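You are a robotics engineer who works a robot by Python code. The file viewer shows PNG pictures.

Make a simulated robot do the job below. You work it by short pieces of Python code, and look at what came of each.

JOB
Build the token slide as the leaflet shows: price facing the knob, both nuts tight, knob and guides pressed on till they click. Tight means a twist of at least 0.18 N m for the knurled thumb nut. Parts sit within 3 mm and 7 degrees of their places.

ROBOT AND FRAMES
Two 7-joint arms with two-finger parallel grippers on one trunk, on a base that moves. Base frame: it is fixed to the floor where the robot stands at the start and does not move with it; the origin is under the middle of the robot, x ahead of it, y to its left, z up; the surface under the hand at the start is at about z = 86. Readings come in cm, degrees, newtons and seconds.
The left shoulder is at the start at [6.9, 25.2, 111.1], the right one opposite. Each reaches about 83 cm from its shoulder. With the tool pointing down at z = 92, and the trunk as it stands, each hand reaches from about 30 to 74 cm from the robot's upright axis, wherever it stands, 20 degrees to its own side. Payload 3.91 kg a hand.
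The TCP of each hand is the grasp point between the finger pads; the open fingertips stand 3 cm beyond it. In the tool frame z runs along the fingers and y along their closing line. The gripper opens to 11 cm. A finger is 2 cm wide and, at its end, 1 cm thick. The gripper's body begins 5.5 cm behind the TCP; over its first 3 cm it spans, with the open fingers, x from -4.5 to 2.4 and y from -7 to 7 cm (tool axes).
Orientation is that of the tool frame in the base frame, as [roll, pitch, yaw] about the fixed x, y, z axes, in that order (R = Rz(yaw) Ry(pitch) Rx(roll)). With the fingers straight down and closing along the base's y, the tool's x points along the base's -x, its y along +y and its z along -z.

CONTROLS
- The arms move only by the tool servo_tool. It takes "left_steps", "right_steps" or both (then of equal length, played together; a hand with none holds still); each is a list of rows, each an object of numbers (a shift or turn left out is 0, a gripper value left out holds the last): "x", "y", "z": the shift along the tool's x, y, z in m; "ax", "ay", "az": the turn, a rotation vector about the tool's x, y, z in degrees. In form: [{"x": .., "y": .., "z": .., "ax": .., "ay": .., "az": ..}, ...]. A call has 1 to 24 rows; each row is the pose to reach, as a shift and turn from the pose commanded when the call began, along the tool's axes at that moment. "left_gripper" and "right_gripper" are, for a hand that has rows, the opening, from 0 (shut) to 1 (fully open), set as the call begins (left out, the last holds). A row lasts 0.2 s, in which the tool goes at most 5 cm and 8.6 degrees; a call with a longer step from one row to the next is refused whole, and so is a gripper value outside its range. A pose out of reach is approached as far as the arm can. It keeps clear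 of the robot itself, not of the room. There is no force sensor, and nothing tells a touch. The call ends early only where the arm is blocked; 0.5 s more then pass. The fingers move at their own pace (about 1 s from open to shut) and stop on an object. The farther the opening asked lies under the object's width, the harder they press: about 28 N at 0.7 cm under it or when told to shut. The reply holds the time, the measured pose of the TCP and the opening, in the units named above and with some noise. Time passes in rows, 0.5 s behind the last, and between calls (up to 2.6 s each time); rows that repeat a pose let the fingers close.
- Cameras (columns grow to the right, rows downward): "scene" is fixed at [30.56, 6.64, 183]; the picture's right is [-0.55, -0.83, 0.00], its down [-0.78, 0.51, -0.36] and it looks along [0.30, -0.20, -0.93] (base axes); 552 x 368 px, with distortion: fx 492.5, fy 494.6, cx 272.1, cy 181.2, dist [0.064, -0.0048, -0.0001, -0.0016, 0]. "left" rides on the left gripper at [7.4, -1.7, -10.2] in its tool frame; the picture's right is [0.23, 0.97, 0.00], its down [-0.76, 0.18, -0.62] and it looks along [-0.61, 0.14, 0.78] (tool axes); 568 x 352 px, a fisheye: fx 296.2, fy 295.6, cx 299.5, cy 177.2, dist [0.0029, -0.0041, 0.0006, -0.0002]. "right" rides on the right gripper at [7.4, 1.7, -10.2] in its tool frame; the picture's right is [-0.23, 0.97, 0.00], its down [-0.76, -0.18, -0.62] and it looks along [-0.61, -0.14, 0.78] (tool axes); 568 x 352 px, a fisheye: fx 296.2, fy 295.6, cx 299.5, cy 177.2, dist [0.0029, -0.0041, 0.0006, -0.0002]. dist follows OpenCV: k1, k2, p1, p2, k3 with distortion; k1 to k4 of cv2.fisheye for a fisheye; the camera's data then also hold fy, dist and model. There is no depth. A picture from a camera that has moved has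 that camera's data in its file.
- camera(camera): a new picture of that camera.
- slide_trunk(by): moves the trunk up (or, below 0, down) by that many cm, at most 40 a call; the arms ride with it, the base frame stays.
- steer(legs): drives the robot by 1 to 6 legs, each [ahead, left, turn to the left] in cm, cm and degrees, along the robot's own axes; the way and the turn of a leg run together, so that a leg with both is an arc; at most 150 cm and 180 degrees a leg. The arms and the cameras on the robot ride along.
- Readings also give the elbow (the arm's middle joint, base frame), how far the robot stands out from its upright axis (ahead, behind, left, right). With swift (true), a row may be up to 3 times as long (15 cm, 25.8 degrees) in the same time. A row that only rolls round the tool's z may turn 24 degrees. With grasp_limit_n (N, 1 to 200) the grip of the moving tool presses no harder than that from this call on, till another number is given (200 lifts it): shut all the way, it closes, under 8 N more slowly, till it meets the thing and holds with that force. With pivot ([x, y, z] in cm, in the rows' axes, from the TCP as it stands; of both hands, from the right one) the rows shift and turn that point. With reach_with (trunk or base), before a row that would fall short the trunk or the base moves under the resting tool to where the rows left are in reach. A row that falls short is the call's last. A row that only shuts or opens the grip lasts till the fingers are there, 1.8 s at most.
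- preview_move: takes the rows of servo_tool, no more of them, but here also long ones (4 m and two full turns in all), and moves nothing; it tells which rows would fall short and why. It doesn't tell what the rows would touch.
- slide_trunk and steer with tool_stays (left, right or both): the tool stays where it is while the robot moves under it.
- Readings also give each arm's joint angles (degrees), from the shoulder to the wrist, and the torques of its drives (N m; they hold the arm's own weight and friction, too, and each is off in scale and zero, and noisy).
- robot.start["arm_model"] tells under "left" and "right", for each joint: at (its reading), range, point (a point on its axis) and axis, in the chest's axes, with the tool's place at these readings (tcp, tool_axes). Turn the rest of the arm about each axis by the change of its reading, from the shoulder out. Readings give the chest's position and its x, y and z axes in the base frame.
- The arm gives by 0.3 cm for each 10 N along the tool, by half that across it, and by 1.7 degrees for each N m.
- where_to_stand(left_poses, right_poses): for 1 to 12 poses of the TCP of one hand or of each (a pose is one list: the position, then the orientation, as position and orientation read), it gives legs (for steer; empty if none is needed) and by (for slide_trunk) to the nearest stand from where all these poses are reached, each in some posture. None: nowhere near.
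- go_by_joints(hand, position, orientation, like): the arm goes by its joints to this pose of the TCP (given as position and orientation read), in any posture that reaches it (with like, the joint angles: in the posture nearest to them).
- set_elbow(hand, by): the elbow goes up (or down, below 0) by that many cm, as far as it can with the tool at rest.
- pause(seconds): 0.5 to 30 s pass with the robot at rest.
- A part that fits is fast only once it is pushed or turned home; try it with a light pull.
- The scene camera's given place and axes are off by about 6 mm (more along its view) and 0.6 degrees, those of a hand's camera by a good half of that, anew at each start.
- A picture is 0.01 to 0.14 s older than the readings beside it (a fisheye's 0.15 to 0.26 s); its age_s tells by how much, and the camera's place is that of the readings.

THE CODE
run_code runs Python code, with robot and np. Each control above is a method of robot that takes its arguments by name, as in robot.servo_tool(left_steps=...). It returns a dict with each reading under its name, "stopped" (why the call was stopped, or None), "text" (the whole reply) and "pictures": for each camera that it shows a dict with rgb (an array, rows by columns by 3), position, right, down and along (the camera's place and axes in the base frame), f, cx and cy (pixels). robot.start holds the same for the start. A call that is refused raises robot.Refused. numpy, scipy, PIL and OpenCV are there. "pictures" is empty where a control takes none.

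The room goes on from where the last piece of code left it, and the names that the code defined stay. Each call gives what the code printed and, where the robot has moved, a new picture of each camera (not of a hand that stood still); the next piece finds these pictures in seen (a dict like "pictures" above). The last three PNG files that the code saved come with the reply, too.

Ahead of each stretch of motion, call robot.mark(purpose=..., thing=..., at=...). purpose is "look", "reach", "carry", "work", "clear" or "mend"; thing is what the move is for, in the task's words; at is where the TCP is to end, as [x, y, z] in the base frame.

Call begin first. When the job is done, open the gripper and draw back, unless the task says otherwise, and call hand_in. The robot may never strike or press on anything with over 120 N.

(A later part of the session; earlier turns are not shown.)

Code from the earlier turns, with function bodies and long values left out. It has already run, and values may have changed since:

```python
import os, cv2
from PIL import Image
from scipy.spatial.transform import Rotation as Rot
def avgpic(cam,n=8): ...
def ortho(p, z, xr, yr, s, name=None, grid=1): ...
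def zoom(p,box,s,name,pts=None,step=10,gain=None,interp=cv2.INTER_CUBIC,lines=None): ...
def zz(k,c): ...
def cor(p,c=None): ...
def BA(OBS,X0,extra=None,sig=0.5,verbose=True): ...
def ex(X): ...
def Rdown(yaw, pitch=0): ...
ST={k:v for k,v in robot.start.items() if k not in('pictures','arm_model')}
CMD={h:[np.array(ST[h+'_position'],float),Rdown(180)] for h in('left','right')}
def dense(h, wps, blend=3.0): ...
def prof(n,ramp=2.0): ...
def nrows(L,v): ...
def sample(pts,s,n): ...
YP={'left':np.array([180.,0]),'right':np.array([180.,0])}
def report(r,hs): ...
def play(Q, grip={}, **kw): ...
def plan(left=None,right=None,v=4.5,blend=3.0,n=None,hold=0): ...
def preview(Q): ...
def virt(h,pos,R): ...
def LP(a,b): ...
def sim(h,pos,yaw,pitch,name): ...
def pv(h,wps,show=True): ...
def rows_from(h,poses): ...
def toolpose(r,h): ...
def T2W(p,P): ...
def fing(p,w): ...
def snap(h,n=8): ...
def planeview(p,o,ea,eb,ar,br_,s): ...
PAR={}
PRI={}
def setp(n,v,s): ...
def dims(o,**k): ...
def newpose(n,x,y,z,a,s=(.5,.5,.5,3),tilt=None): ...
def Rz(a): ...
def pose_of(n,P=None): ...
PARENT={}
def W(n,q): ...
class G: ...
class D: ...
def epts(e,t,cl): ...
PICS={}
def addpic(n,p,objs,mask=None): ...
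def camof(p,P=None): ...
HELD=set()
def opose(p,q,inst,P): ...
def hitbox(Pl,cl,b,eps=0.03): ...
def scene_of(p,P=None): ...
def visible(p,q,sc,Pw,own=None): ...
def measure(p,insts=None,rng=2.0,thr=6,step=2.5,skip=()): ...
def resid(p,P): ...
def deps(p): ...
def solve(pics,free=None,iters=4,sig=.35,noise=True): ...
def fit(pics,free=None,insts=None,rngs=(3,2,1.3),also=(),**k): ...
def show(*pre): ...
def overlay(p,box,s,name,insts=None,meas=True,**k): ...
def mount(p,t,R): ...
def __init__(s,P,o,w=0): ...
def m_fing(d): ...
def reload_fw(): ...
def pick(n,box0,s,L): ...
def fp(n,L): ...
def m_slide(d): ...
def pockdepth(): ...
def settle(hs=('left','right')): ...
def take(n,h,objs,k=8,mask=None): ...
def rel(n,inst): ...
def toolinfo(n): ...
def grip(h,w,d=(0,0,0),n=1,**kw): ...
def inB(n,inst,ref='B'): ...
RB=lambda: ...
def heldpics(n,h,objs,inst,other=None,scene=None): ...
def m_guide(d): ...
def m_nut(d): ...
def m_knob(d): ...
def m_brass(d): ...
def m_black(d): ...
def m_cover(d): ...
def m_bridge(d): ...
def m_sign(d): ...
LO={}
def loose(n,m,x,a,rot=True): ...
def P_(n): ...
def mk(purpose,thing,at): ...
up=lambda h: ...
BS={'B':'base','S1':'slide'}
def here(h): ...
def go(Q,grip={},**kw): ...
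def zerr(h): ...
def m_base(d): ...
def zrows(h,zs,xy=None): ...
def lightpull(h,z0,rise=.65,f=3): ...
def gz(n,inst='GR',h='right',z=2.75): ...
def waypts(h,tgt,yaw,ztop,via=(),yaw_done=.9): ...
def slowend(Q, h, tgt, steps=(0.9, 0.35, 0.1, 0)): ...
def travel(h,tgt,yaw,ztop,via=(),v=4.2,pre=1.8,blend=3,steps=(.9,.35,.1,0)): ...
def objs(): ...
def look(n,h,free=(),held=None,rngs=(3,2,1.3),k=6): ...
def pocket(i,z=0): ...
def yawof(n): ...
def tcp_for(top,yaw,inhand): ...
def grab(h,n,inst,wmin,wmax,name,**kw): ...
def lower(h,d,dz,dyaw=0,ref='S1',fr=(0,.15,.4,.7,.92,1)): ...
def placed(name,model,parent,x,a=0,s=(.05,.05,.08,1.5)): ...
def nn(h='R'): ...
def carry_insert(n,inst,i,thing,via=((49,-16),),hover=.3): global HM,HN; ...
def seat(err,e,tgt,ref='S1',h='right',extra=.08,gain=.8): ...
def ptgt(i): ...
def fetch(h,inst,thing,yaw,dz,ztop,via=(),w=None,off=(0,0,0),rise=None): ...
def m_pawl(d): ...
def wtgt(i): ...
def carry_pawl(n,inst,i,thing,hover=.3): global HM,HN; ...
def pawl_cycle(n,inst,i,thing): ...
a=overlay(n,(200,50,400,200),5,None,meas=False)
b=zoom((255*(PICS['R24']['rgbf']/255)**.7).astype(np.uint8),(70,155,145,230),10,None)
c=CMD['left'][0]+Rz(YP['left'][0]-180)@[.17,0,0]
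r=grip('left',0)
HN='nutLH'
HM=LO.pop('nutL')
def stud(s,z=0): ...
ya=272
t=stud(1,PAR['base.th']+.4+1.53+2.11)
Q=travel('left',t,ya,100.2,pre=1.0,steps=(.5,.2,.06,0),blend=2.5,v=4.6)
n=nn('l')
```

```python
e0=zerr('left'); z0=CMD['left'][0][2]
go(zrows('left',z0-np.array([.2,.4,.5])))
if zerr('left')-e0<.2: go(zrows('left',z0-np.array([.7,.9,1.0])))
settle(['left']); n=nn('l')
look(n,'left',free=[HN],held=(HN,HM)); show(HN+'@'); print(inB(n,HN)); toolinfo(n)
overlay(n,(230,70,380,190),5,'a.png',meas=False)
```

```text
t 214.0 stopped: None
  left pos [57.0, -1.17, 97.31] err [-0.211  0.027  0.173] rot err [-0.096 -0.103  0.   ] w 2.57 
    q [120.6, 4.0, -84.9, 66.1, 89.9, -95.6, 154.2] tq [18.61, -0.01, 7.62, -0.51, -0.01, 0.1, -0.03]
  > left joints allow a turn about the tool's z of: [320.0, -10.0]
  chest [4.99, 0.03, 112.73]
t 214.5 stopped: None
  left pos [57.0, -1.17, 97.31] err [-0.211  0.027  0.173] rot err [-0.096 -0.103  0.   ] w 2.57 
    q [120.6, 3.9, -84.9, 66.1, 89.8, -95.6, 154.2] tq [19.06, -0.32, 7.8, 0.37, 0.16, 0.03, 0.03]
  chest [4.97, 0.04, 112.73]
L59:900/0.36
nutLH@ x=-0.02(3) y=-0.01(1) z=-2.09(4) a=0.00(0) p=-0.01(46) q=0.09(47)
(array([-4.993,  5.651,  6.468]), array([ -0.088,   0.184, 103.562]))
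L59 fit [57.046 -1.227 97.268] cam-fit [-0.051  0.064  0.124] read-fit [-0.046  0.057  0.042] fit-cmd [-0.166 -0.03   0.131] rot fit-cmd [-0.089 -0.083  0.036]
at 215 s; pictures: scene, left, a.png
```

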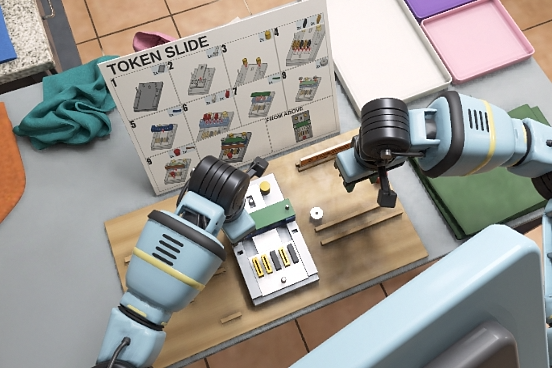

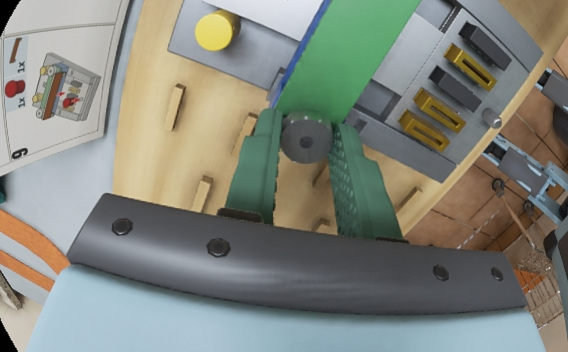

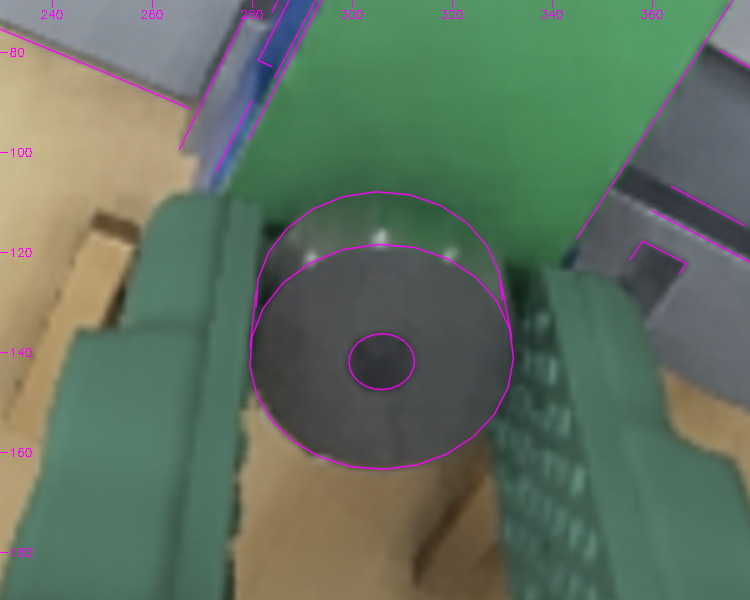

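```python
z0=CMD['left'][0][2]
go(zrows('left',z0-np.array([.15,.3]))); settle(['left']); n=nn('l')
look(n,'left',free=[HN],held=(HN,HM)); print(inB(n,HN)); toolinfo(n)
def rollrows(h,dyaw,dz=0,step=22):
    k=int(np.ceil(abs(dyaw)/step+.6)); w=np.ones(k); 
    if k>2: w[0]=.7;w[-1]=.7
    f=np.cumsum(w)/w.sum(); c=CMD[h][0]
    return {h:np.array([np.r_[c[:2],c[2]+dz*x,YP[h][0]+dyaw*x,0] for x in f])}
Q=rollrows('left',-320,-.15); print(np.diff(Q['left'][:,3])); preview(Q)
```

```text
t 215.0 stopped: None
  left pos [57.0, -1.17, 97.31] err [-0.211  0.027  0.473] rot err [-0.096 -0.103  0.   ] w 2.57 
    q [120.6, 3.9, -84.8, 66.0, 89.8, -95.6, 154.1] tq [15.99, -0.68, 6.33, 0.1, 0.14, 0.01, -0.02]
  > left joints allow a turn about the tool's z of: [320.0, -10.0]
  chest [4.95, 0.04, 112.74]
t 215.5 stopped: None
  left pos [57.0, -1.17, 97.31] err [-0.211  0.027  0.473] rot err [-0.096 -0.103  0.   ] w 2.57 
    q [120.6, 3.9, -84.8, 66.0, 89.8, -95.6, 154.1] tq [16.78, 0.05, 6.21, 0.2, 0.2, 0.02, 0.08]
  chest [4.95, 0.04, 112.73]
L60:886/0.36
(array([-4.993,  5.648,  6.466]), array([ -0.092,   0.167, 103.579]))
L60 fit [57.045 -1.226 97.266] cam-fit [-0.059  0.069  0.123] read-fit [-0.045  0.056  0.044] fit-cmd [-0.167 -0.029  0.429] rot fit-cmd [-0.097 -0.1    0.054]
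[-20.779 -20.779 -20.779 -20.779 -20.779 -20.779 -20.779 -20.779 -20.779 -20.779 -20.779 -20.779 -20.779 -20.779 -14.545]
16 rows; every row is in reach
at 216 s; pictures: scene
```

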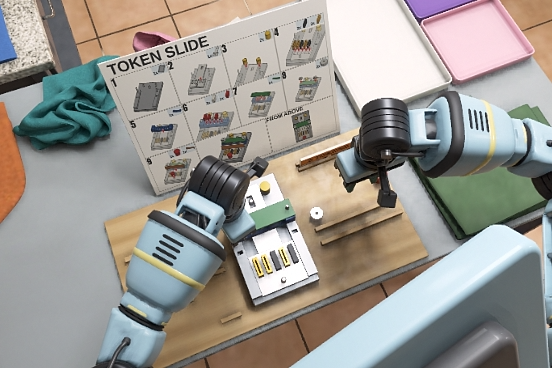

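```python
mk('work','left thumb nut',CMD['left'][0])
go(rollrows('left',-320,0,step=23.5)); settle(['left']); n=nn('l')
look(n,'left',free=[HN],held=(HN,HM)); show(HN+'@'); print(inB(n,HN)); toolinfo(n)
overlay(n,(130,0,470,250),3,'a.png',meas=False)
```

```text
t 219.0 stopped: None
  left pos [57.03, -1.13, 97.24] err [-0.181  0.067  0.403] rot err [0.089 0.349 0.101] w 2.57 
    q [120.8, 3.7, -85.1, 65.5, 90.1, -95.7, -166.0] tq [17.88, 0.61, 6.6, -0.68, -0.43, 0.15, -0.05]
  > left joints allow a turn about the tool's z of: [0.0, -330.0]
  chest [4.98, 0.07, 112.41]
t 219.5 stopped: None
  left pos [57.03, -1.13, 97.24] err [-0.181  0.067  0.403] rot err [0.089 0.349 0.101] w 2.57 
    q [120.8, 3.7, -85.1, 65.5, 90.1, -95.8, -166.0] tq [17.96, 0.79, 6.87, -0.69, -0.41, 0.3, -0.01]
  chest [4.99, 0.07, 112.41]
L61:707/0.31
nutLH@ x=-0.01(2) y=0.00(1) z=-2.11(4) a=0.00(0) p=-0.04(46) q=0.07(47)
(array([-4.987,  5.671,  6.36 ]), array([  0.001,  -0.144, 143.652]))
L61 fit [57.077 -1.234 97.179] cam-fit [-0.097  0.071  0.023] read-fit [-0.047  0.104  0.061] fit-cmd [-0.135 -0.037  0.342] rot fit-cmd [0.129 0.174 0.127]
at 219 s; pictures: scene, left, a.png
```

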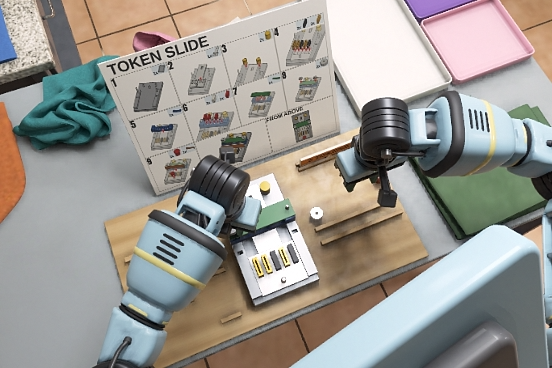

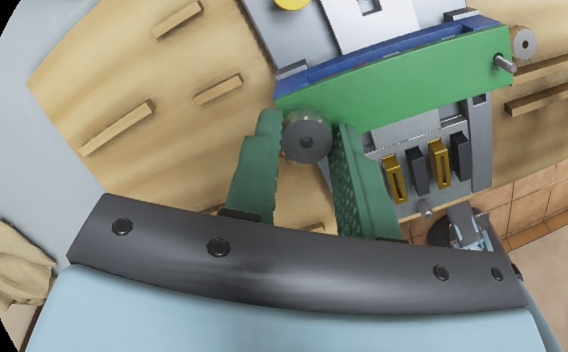

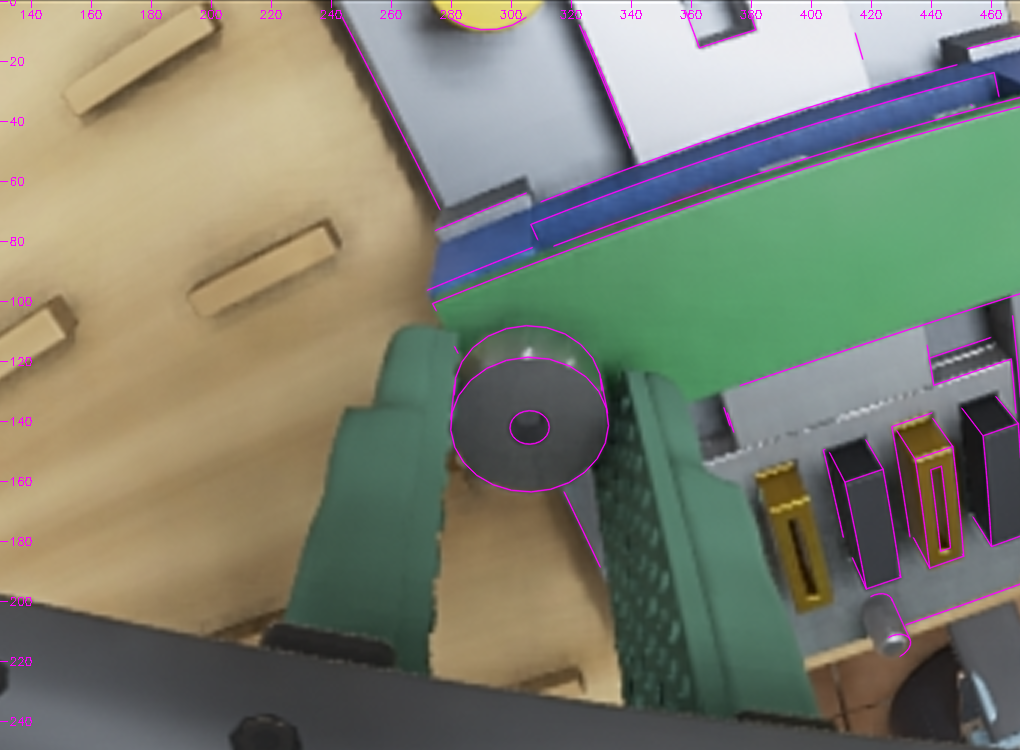

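```python
import io,contextlib
def quiet(f,*a,**k):
    s=io.StringIO()
    with contextlib.redirect_stdout(s): r=f(*a,**k)
    return r
def brief(h,tag=''):
    e=np.array(ST[h+'_position'])-CMD[h][0]; re=np.degrees((Rot.from_euler('xyz',ST[h+'_orientation'],degrees=True)*CMD[h][1].inv()).as_rotvec())
    print(tag,'t',ST['t'],'err',e.round(2),'rot',re.round(2),'w',ST[h+'_gripper_width'],'q7',ST[h+'_joint angles'][6],'tq',ST[h+'_joint torques'])
def turn(h,dyaw,w,**kw):
    Q=rollrows(h,dyaw,0,step=23.5); 
    if w is not None: Q={h:np.r_[here(h),Q[h]]}
    r=quiet(go,Q,grip={h:w},**kw); brief(h,'turn %+d'%dyaw); return r
def nutz(h,inst,z,base=True):
    quiet(settle,[h]); brief(h,'rest'); n=nn(h); s=1 if 'L' in inst else -1
    newpose(inst+n,PAR['base.tu'],s*PAR['base.tv'],z,0,(.03,.03,.5,0)); PARENT[inst+n]='B'
    quiet(look,n,h,free=[inst+n],held=(inst+n,'nut')); p=PICS[n]; q=camof(p)
    print(n,'nut',[round(PAR[inst+n+'@'+k],2) for k in 'xyz'],'in hand',rel(n,inst+n)[0],'read-fit',p['read'][0]-q['tool'][0],'pic rot corr',[round(PAR[f'{n}~{i}'],2) for i in(3,4,5)]); return n
for i in range(3):
    turn('left',320,3.4); turn('left',-320,0)
n=nutz('left','NL',6.1)
overlay(n,(130,0,470,250),3,'a.png',meas=False)
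```

```text
turn +320 t 223.4 err [-0.14  0.08  0.11] rot [0.09 0.2  0.1 ] w 3.38 q7 154.2 tq [20.26, -0.51, 8.32, -0.13, 0.02, -0.05, 0.04]
turn -320 t 227.6 err [-0.19  0.07  0.06] rot [-0.07  0.07  0.1 ] w 2.55 q7 -165.7 tq [22.07, -0.05, 8.64, -0.28, -0.05, -0.02, 0.08]
turn +320 t 232.3 err [-0.14  0.12  0.07] rot [-0.1 -0.1 -0.1] w 3.35 q7 154.2 tq [19.71, 0.15, 7.99, -0.08, 0.13, 0.11, -0.1]
turn -320 t 236.2 err [-0.25  0.11 -0.17] rot [ 0.22  0.2  -0.  ] w 2.53 q7 -165.9 tq [21.1, -0.05, 8.98, -0.63, -0.4, 0.37, -0.03]
turn +320 t 239.9 err [-0.11  0.12  0.03] rot [ 0.1 -0.1  0.2] w 3.44 q7 154.2 tq [20.38, -0.21, 8.38, -0.42, 0.19, -0.06, -0.04]
turn -320 t 243.7 err [-0.16  0.12 -0.06] rot [0.08 0.21 0.  ] w 2.59 q7 -166.1 tq [21.52, 0.38, 9.15, -0.95, -0.37, 0.29, -0.01]
rest t 244.2 err [-0.17  0.12 -0.06] rot [ 0.02  0.28 -0.3 ] w 2.59 q7 -166.3 tq [21.52, 0.11, 9.13, -0.54, -0.35, 0.4, -0.03]
L62 nut [-5.0, 5.67, 6.07] in hand [-0.025 -0.001 -2.034] read-fit [-0.013  0.134 -0.035] pic rot corr [-0.03, 0.07, 0.23]
at 244 s; pictures: scene, left, a.png
```

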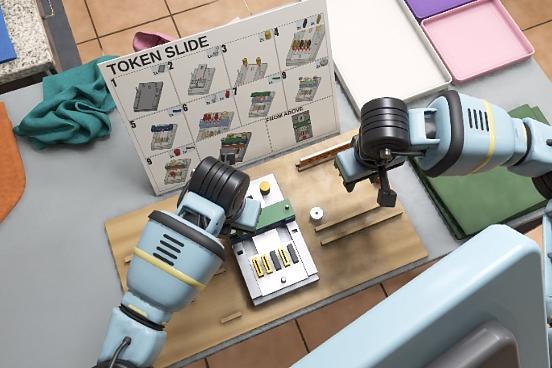

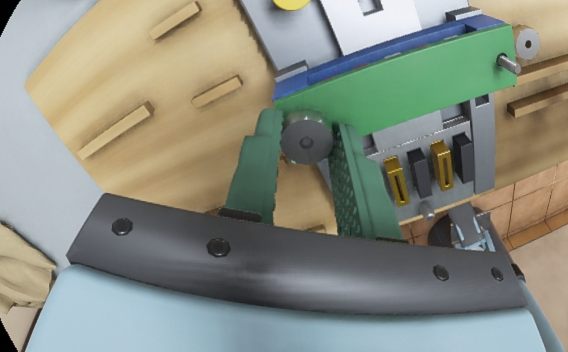

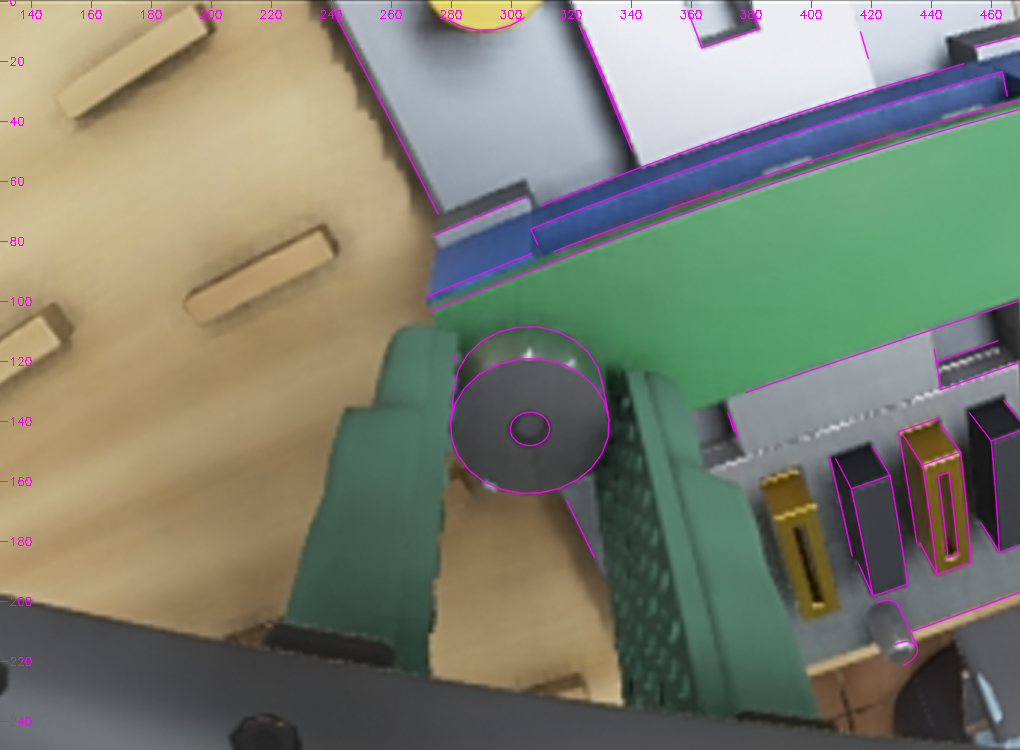

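```python
take('S5','scene',objs(),mask=[[(90,368),(130,220),(200,155),(250,170),(268,205),(240,250),(190,368)],[(335,150),(360,100),(552,80),(552,250),(400,215),(375,210),(340,190)]])
def basecheck(n):
    old={k:PAR['B@'+k] for k in 'xyza'}; pri={k:PRI['B@'+k] for k in 'xyza'}; PRI['B@z']=(old['z'],0)
    quiet(fit,[n],free=['B@'],rngs=(2,1.3)); d={k:round(PAR['B@'+k]-old[k],2) for k in 'xya'}
    for k in 'xyza': PAR['B@'+k]=old[k]; PRI['B@'+k]=pri[k]
    print('base shift',d); return d
basecheck('S5')
turn('left',320,3.4); turn('left',-320,0,grasp_limit_n=20)
n=nutz('left','NL',6.0)
```

```text
base shift {'x': 0.03, 'y': 0.04, 'a': 0.06}
turn +320 t 248.2 err [-0.06  0.02  0.07] rot [ 0. -0. -0.] w 3.38 q7 154.3 tq [19.65, -0.32, 7.86, -0.06, 0.09, 0.05, 0.05]
turn -320 t 252.3 err [-0.03  0.04  0.02] rot [-0.13  0.15  0.2 ] w 2.65 q7 -165.8 tq [20.17, 1.52, 8.04, -0.5, -0.35, -0.26, -0.17]
rest t 252.8 err [-0.03  0.04  0.02] rot [-0.13  0.15  0.1 ] w 2.61 q7 -165.9 tq [20.43, 1.54, 7.25, -0.2, -0.39, -0.28, -0.03]
L63 nut [-5.0, 5.66, 6.06] in hand [ 0.024  0.016 -2.104] read-fit [ 0.088  0.086 -0.01 ] pic rot corr [0.04, 0.01, 0.1]
at 253 s; pictures: scene
```

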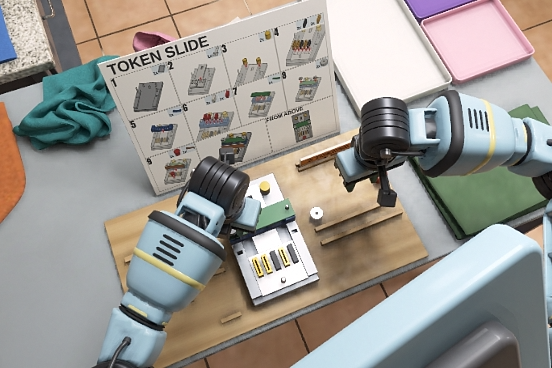

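```python
turn('left',100,3.4,grasp_limit_n=200); quiet(grip,'left',0); brief('left','gripped')
ims=[zoom(avgpic('left',6),(265,95,350,175),5,None,step=20)]
for i in range(3):
    c=here('left')[0]; quiet(go,{'left':np.array([c+[0,0,0,-d,0] for d in(5,10)])}); brief('left','step'); ims.append(zoom(avgpic('left',6),(265,95,350,175),5,None,step=20))
Image.fromarray(np.hstack(ims)).save('a.png')
```

```text
turn +100 t 254.5 err [0.05 0.22 0.13] rot [0.  0.  0.3] w 3.4 q7 -65.4 tq [19.5, -0.47, 8.07, -0.26, 0.19, -0.01, -0.01]
gripped t 255.1 err [-0.06  0.09 -0.06] rot [ 0.06  0.08 -0.1 ] w 2.54 q7 -65.8 tq [20.66, 0.4, 8.1, 0.52, 0.14, -0.04, 0.04]
step t 255.9 err [-0.02  0.11 -0.06] rot [0.01 0.14 0.5 ] w 2.57 q7 -75.4 tq [19.84, -1.13, 8.21, 1.29, 0.49, 0.25, -0.26]
step t 256.7 err [-0.06  0.06 -0.06] rot [0.  0.  0.2] w 2.62 q7 -85.6 tq [19.85, -0.68, 8.41, 0.6, 0.06, -0.04, -0.23]
step t 257.4 err [-0.08  0.04 -0.06] rot [0.  0.  0.3] w 2.53 q7 -95.5 tq [19.53, -0.26, 7.72, -0.05, 0.31, 0.04, -0.21]
at 257 s; pictures: scene, left, a.png
```

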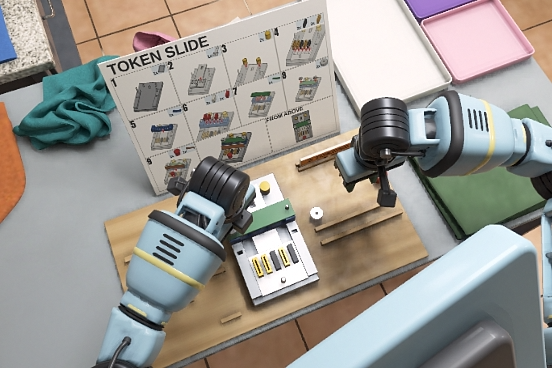

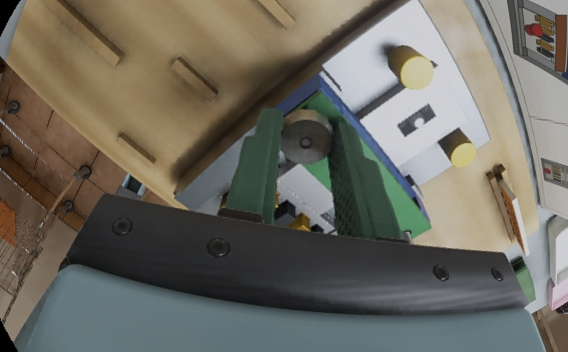

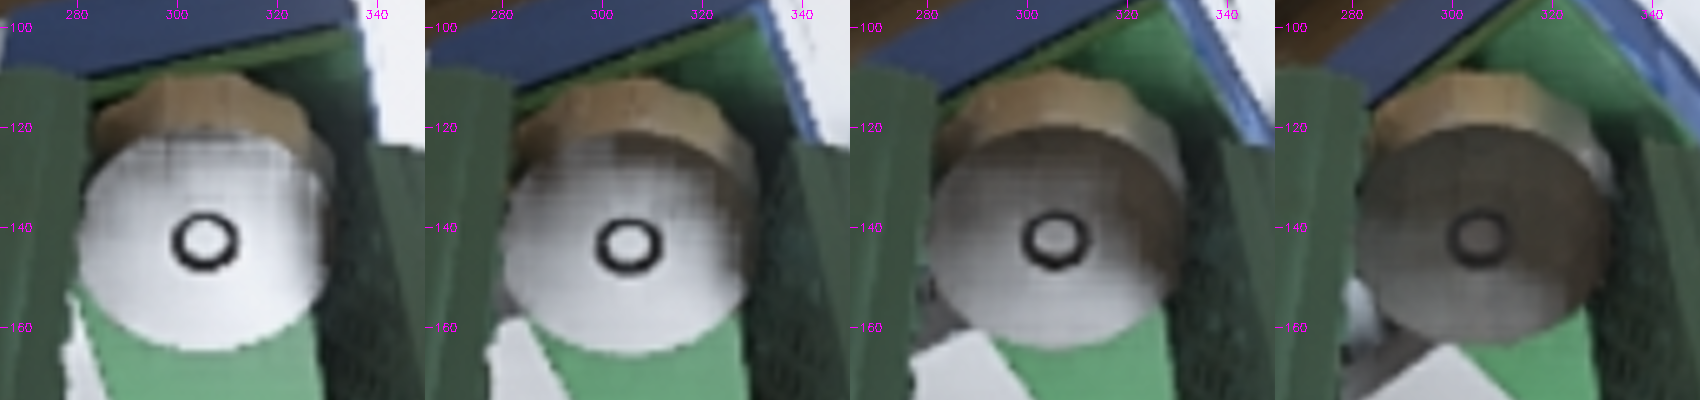

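```python
import inspect
p=avgpic('scene',6); Image.fromarray(cv2.resize(p['rgb'],None,fx=2.5,fy=2.5,interpolation=cv2.INTER_CUBIC)).save('a.png')
print(CMD['left'][0],YP['left'],CMD['right'][0],YP['right']); print(BS,LO,HELD if len(HELD)<5 else len(HELD),HN,HM)
print({k:round(v,3) for k,v in PAR.items() if k.startswith(('nut.','knob.','sign.','base.','slide.'))})
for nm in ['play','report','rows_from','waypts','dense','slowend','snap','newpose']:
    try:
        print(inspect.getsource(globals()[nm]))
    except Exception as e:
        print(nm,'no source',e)
```

```text
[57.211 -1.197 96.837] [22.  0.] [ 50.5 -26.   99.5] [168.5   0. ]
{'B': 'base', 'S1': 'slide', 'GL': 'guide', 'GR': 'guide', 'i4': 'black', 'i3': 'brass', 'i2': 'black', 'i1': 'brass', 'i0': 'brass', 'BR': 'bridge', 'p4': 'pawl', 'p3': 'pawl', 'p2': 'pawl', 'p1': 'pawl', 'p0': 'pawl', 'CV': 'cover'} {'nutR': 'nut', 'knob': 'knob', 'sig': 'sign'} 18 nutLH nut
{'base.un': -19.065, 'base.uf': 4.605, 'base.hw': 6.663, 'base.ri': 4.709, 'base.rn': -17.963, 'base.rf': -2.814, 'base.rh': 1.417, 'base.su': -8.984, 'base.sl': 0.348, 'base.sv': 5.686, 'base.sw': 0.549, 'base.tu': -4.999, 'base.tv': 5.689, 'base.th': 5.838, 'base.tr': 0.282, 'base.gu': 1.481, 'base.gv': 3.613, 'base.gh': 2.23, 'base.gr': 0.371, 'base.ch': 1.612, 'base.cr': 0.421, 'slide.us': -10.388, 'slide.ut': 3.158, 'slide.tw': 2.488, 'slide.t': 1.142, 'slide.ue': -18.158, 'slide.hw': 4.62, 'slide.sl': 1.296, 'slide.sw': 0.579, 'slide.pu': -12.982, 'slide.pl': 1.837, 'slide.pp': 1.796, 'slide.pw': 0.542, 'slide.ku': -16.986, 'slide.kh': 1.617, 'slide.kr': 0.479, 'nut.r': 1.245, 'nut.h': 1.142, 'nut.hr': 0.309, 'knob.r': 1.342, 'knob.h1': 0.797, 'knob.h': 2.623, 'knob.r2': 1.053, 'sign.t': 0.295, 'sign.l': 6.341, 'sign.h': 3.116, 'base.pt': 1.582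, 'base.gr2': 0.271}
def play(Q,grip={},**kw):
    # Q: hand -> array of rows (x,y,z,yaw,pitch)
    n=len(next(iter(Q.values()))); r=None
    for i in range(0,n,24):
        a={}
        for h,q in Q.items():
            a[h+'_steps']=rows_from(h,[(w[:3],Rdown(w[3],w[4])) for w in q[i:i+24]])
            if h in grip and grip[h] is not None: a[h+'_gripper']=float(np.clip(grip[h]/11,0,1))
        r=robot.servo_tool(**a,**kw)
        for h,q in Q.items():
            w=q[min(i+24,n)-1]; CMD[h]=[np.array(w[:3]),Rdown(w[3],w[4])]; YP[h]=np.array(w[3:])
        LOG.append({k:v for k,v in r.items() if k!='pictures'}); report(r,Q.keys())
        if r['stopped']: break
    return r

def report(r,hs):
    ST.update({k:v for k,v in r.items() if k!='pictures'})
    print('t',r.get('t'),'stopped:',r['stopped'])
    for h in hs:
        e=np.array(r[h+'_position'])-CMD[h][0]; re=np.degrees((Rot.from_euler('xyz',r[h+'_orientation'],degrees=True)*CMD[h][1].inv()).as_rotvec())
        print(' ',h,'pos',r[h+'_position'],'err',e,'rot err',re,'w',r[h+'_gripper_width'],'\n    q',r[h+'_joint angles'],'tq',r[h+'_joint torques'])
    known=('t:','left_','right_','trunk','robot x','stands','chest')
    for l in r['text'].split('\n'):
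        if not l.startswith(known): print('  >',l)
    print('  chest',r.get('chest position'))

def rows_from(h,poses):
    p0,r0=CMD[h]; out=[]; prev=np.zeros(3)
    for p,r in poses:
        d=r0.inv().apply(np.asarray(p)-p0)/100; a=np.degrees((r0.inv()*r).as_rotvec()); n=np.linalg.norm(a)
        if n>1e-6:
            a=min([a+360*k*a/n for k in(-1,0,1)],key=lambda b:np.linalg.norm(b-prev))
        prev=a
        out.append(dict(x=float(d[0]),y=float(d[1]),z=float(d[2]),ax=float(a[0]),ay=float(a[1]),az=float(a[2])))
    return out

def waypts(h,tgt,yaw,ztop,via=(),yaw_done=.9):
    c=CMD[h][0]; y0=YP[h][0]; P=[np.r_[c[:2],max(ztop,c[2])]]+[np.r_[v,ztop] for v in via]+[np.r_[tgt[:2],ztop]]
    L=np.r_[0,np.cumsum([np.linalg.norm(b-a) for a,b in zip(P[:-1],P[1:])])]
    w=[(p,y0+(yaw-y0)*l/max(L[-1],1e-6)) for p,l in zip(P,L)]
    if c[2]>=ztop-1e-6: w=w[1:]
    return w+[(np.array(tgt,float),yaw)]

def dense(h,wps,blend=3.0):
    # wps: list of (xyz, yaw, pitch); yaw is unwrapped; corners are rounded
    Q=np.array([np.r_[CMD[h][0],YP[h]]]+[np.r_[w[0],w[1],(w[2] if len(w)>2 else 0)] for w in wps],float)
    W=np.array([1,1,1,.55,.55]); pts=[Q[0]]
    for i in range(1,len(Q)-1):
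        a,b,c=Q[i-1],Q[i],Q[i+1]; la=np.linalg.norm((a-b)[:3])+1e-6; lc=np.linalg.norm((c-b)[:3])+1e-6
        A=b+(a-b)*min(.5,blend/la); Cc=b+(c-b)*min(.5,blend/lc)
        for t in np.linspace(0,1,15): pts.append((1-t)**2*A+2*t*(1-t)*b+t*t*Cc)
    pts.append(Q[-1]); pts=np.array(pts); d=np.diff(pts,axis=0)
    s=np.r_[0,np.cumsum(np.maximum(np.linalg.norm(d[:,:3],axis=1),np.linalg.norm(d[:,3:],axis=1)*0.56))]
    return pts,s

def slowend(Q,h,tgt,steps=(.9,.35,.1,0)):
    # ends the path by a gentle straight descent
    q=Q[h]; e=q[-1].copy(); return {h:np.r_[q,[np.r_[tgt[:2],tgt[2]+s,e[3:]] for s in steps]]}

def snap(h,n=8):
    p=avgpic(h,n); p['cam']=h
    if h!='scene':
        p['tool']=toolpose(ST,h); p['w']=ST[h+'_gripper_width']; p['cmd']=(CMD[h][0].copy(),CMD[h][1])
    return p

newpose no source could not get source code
at 257 s; pictures: a.png
```

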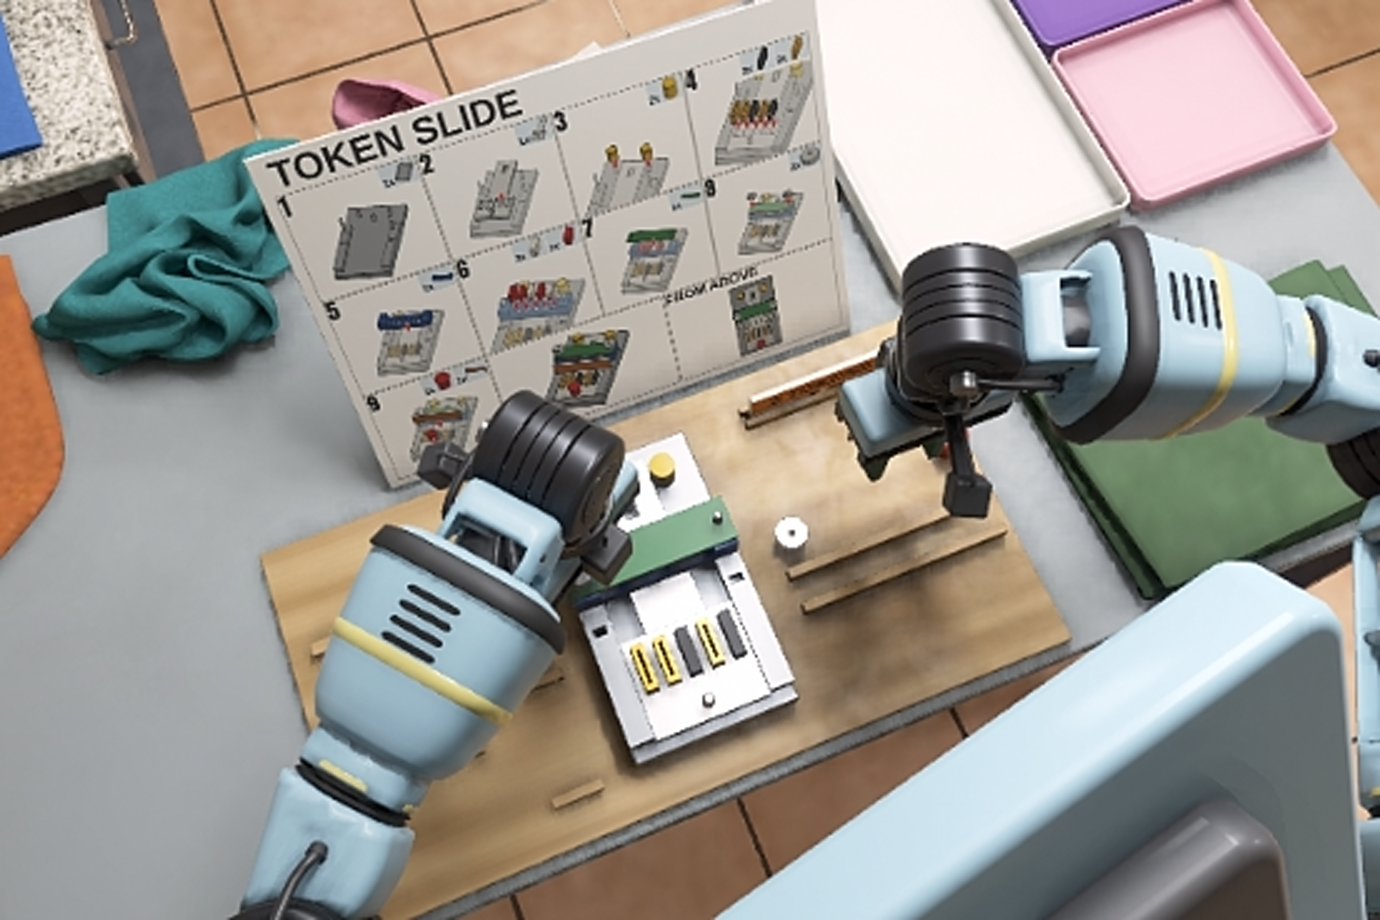

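```python
h='left'; tgt=np.array([52,22,102.])
Q=plan(left=[(np.r_[CMD[h][0][:2],102],22),(tgt,70)],v=4.2,blend=2.5)
Q={h:np.r_[here(h),here(h),Q[h]]}; print(Q[h].round(1))
mk('clear','left thumb nut',tgt); go(Q,grip={h:3.8},grasp_limit_n=200)
placed('NL','nut','B',(PAR['base.tu'],PAR['base.tv'],6.04),0,(.03,.03,.1,0))
```

```text
[[ 57.2  -1.2  96.8  22.    0. ]
 [ 57.2  -1.2  96.8  22.    0. ]
 [ 57.2  -1.2  98.5  22.    0. ]
 [ 56.9   0.  101.8  24.5   0. ]
 [ 56.1   3.6 102.   32.    0. ]
 [ 55.3   7.2 102.   39.4   0. ]
 [ 54.5  10.8 102.   46.9   0. ]
 [ 53.7  14.4 102.   54.3   0. ]
 [ 52.9  18.  102.   61.8   0. ]
 [ 52.2  20.9 102.   67.8   0. ]
 [ 52.   22.  102.   70.    0. ]]
t 260.3 stopped: None
  left pos [51.85, 22.07, 101.85] err [-0.15  0.07 -0.15] rot err [-0.154  0.162 -0.   ] w 3.83 
    q [124.5, 42.8, -81.4, 98.9, 96.3, -101.6, -53.0] tq [17.26, -1.37, 8.56, -0.64, 0.11, -0.18, -0.06]
  > left joints allow a turn about the tool's z of: [120.0, -220.0]
  chest [5.17, 0.03, 112.27]
at 260 s; pictures: scene, left
```

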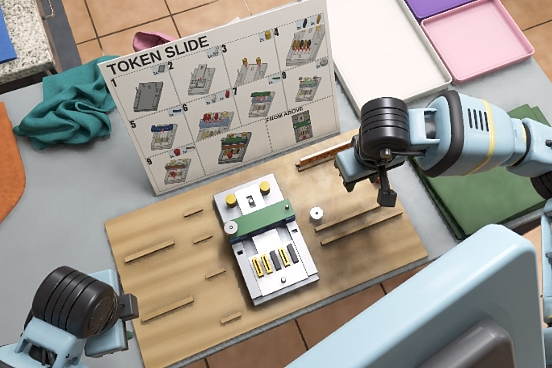

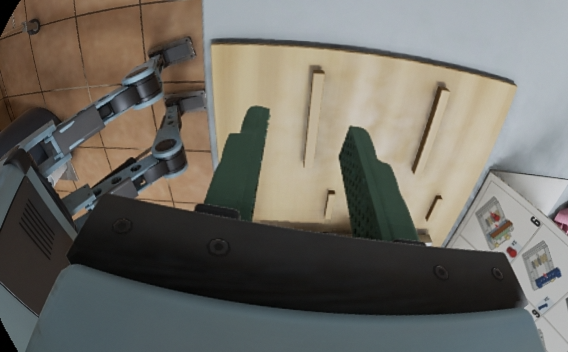

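```python
n=nn('scene'); p=take(n,'scene',objs(),12); basecheck(n)
overlay(n,(200,160,360,320),7,'a.png',meas=False); zoom(p,(200,160,360,320),7,'b.png',step=20)
print(P_('nutR'),P_('knob'),P_('sig'),stud(-1,0))
```

```text
base shift {'x': 0.02, 'y': 0.02, 'a': -0.08}
[ 51.934 -17.77   88.354] [ 51.216 -33.398  89.405] [ 61.24  -27.213  90.825] [ 54.792 -12.362  88.708]
at 260 s; pictures: a.png, b.png
```

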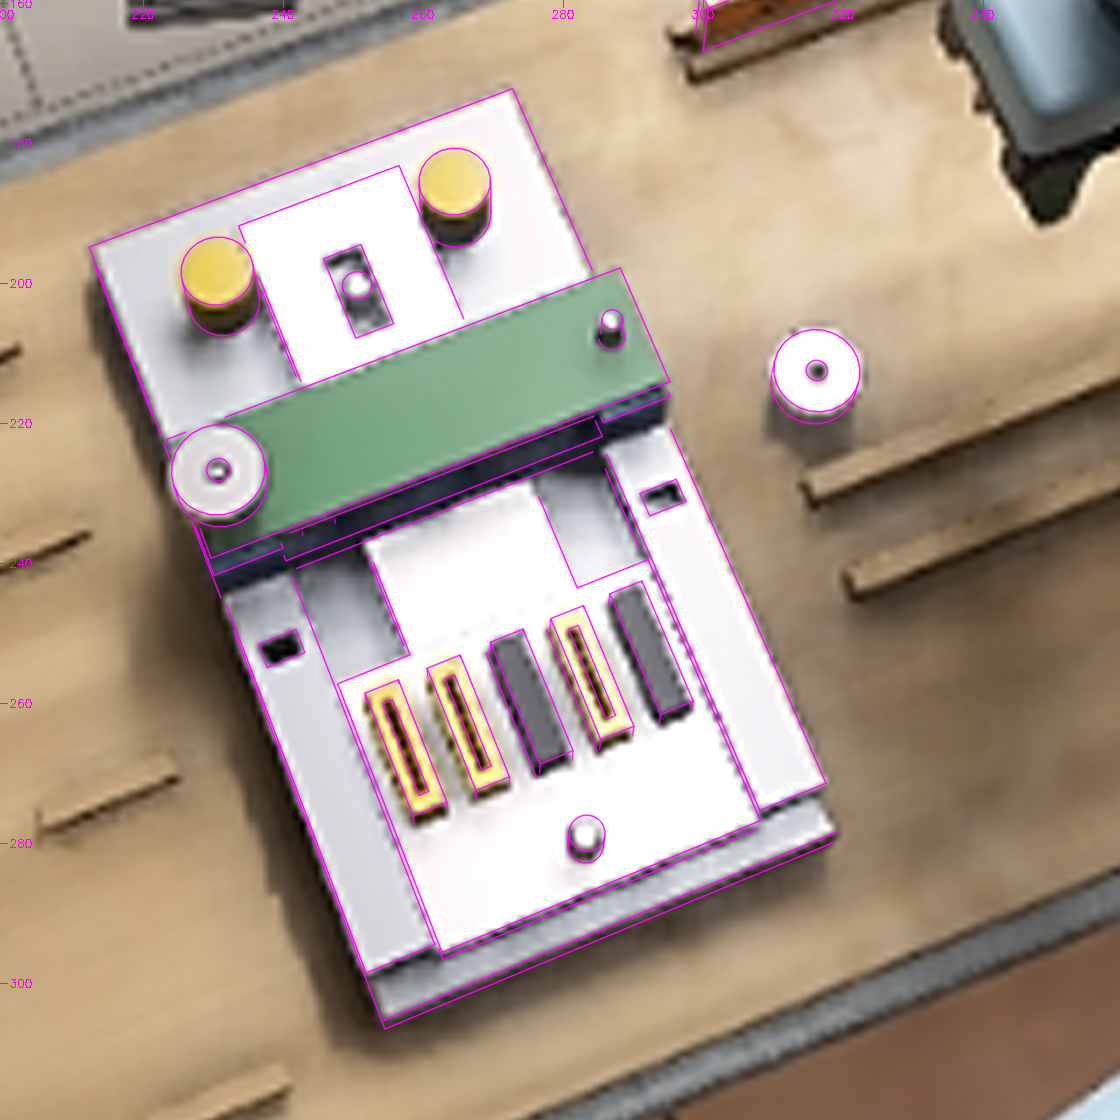

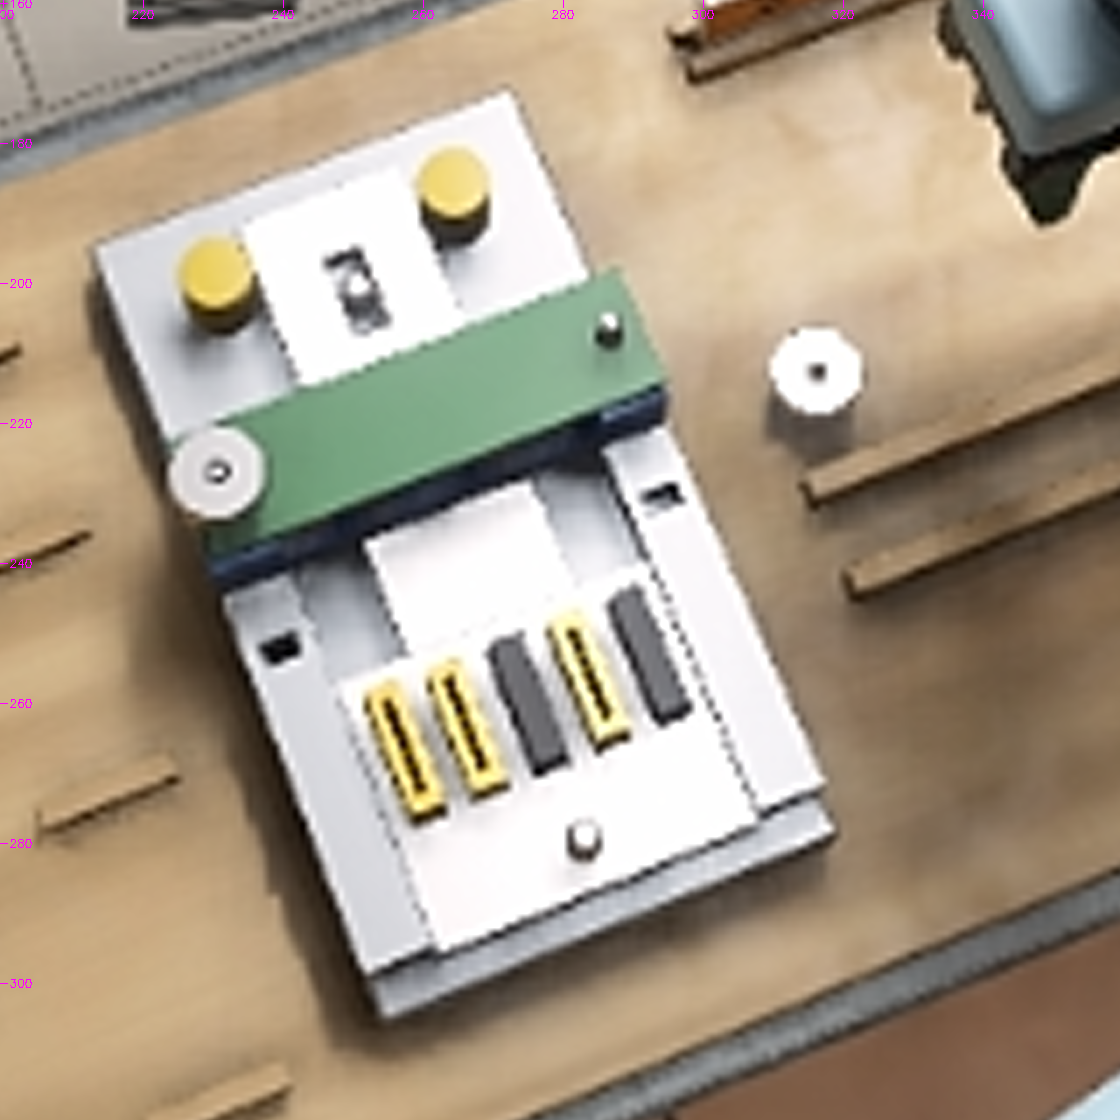

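```python
n=fetch('right','nutR','right thumb nut',168.5,2.1,99.5,w=3.9)
overlay(n,(170,40,430,260),4,'a.png',meas=False)
```

```text
9 rows
t 262.4 stopped: None
  right pos [51.94, -17.68, 90.44] err [ 0.006  0.09  -0.014] rot err [ 0.078 -0.118  0.   ] w 3.9 
    q [111.1, 38.1, -84.2, 100.0, -95.5, 92.2, -106.9] tq [17.25, 0.06, 8.04, 0.0, -0.27, 0.04, -0.12]
  > right joints allow a turn about the tool's z of: [280.0, -60.0]
  chest [4.98, 0.1, 112.79]
t 262.9 stopped: None
  right pos [51.93, -17.69, 90.42] err [-0.004  0.08  -0.034] rot err [ 0.078 -0.118  0.   ] w 3.9 
    q [111.1, 38.1, -84.2, 100.0, -95.5, 92.1, -106.9] tq [18.07, -0.01, 8.33, 0.04, -0.2, 0.14, -0.12]
  chest [4.98, 0.1, 112.79]
R65:485/0.54
R65 nutR edges 69 rel (array([ 0.016,  0.049, -1.994]), np.float64(11.557659900145405)) moved [-0.0, -0.0, -0.01, 0.0]
R65 fit [ 51.896 -17.818  90.343] cam-fit [-0.079  0.055 -0.091] read-fit [0.034 0.128 0.077] fit-cmd [-0.037 -0.048 -0.111] rot fit-cmd [ 0.012 -0.211 -0.058]
at 263 s; pictures: scene, right, a.png
```

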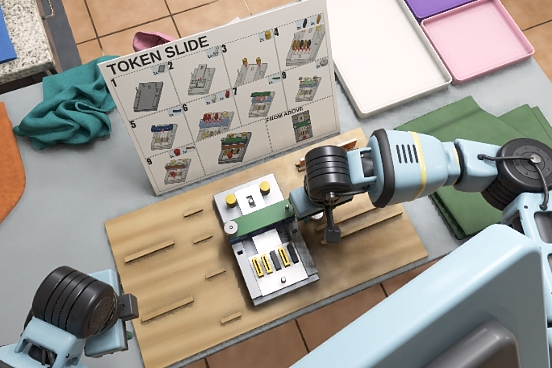

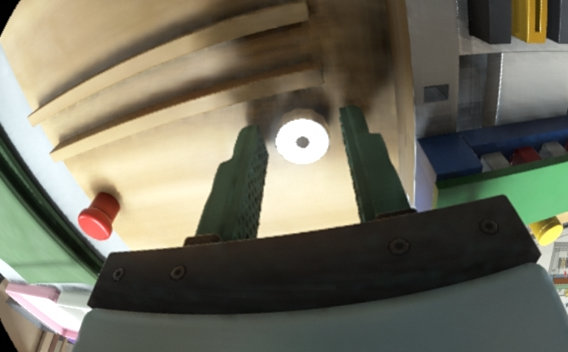

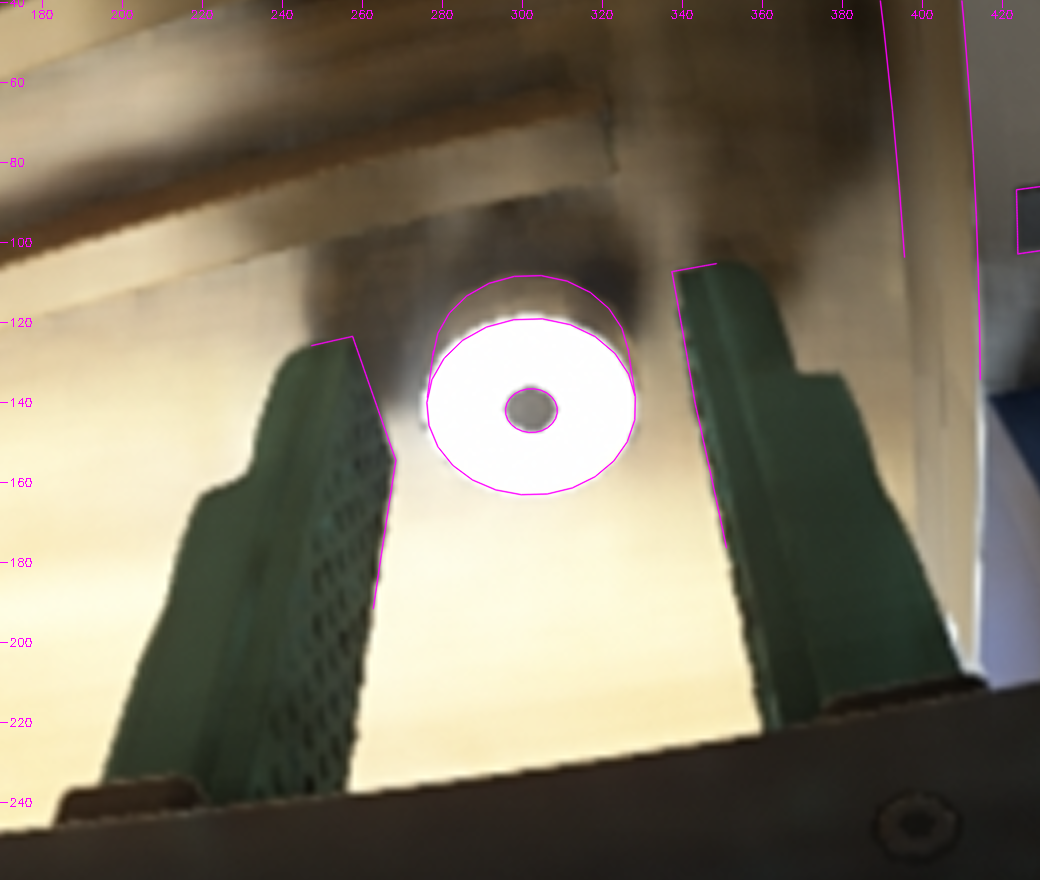

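```python
h='right'; HN='nutRH'
inh,a,HM=grab(h,n,'nutR',2.3,2.8,HN)
newpose(HN,inh[0],0,inh[2],0,(.1,.04,.05,0),tilt=.5)
yw=222; g=tcp_for(stud(-1,7.8),yw,inh)
Q=travel(h,g,yw,100.0,pre=1.4,steps=(.6,.15,0),blend=2.5); print(Q[h].round(2))
mk('carry','right thumb nut',tcp_for(stud(-1,6.47),yw,inh)); go(Q); settle([h]); n=nn(h)
look(n,h,free=[HN],held=(HN,HM)); x,e=inB(n,HN,'B'); tg=np.array([PAR['base.tu'],-PAR['base.tv'],6.47]); print('err',x-tg,e,'in hand',rel(n,HN)); toolinfo(n)
overlay(n,(170,40,430,260),4,'a.png',meas=False)
```

```text
t 263.5 stopped: None
  right pos [51.94, -17.69, 90.42] err [ 0.006  0.08  -0.034] rot err [ 0.078 -0.118  0.   ] w 2.53 
    q [111.1, 38.1, -84.2, 100.0, -95.5, 92.1, -106.9] tq [17.79, -0.05, 8.36, 0.08, -0.22, 0.16, -0.15]
  > right joints allow a turn about the tool's z of: [280.0, -60.0]
  chest [4.98, 0.1, 112.78]
[[ 51.93 -17.77  91.98 168.5    0.  ]
 [ 51.93 -17.77  95.4  168.5    0.  ]
 [ 52.06 -17.54  98.85 170.8    0.  ]
 [ 52.42 -16.85  99.68 177.59   0.  ]
 [ 52.78 -16.17  99.94 184.39   0.  ]
 [ 53.14 -15.48 100.   191.18   0.  ]
 [ 53.5  -14.8  100.   197.97   0.  ]
 [ 53.86 -14.11 100.   204.76   0.  ]
 [ 54.22 -13.43 100.   211.56   0.  ]
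 [ 54.59 -12.74  99.98 218.35   0.  ]
 [ 54.78 -12.37  99.9  222.     0.  ]
 [ 54.78 -12.37  99.1  222.     0.  ]
 [ 54.78 -12.37  98.65 222.     0.  ]
 [ 54.78 -12.37  98.5  222.     0.  ]]
t 266.6 stopped: None
  right pos [54.75, -12.39, 98.41] err [-0.03  -0.017 -0.093] rot err [-0. -0.  0.] w 2.52 
    q [118.9, 27.0, -80.5, 88.7, -89.9, 99.6, -160.2] tq [19.26, -1.21, 8.2, -0.75, -0.22, 0.12, -0.12]
  > right joints allow a turn about the tool's z of: [330.0, -10.0]
  chest [5.1, -0.01, 112.55]
t 267.1 stopped: None
  right pos [54.74, -12.37, 98.41] err [-0.04   0.003 -0.093] rot err [ 0.067 -0.074  0.   ] w 2.52 
    q [118.9, 27.0, -80.5, 88.7, -89.9, 99.6, -160.2] tq [19.49, -1.14, 8.37, -0.56, -0.21, 0.16, -0.13]
  chest [5.1, -0.01, 112.55]
R66:1035/0.46
err [-0.062 -0.083  1.24 ] [-0.075 -0.015 53.552] in hand (array([-0.025,  0.027, -1.967]), np.float64(8.031681812252058e-06))
R66 fit [ 54.744 -12.437  98.386] cam-fit [ 0.032  0.054 -0.139] read-fit [-0.004  0.067  0.024] fit-cmd [-0.036 -0.064 -0.117] rot fit-cmd [ 0.074 -0.202  0.027]
at 267 s; pictures: scene, right, a.png
```

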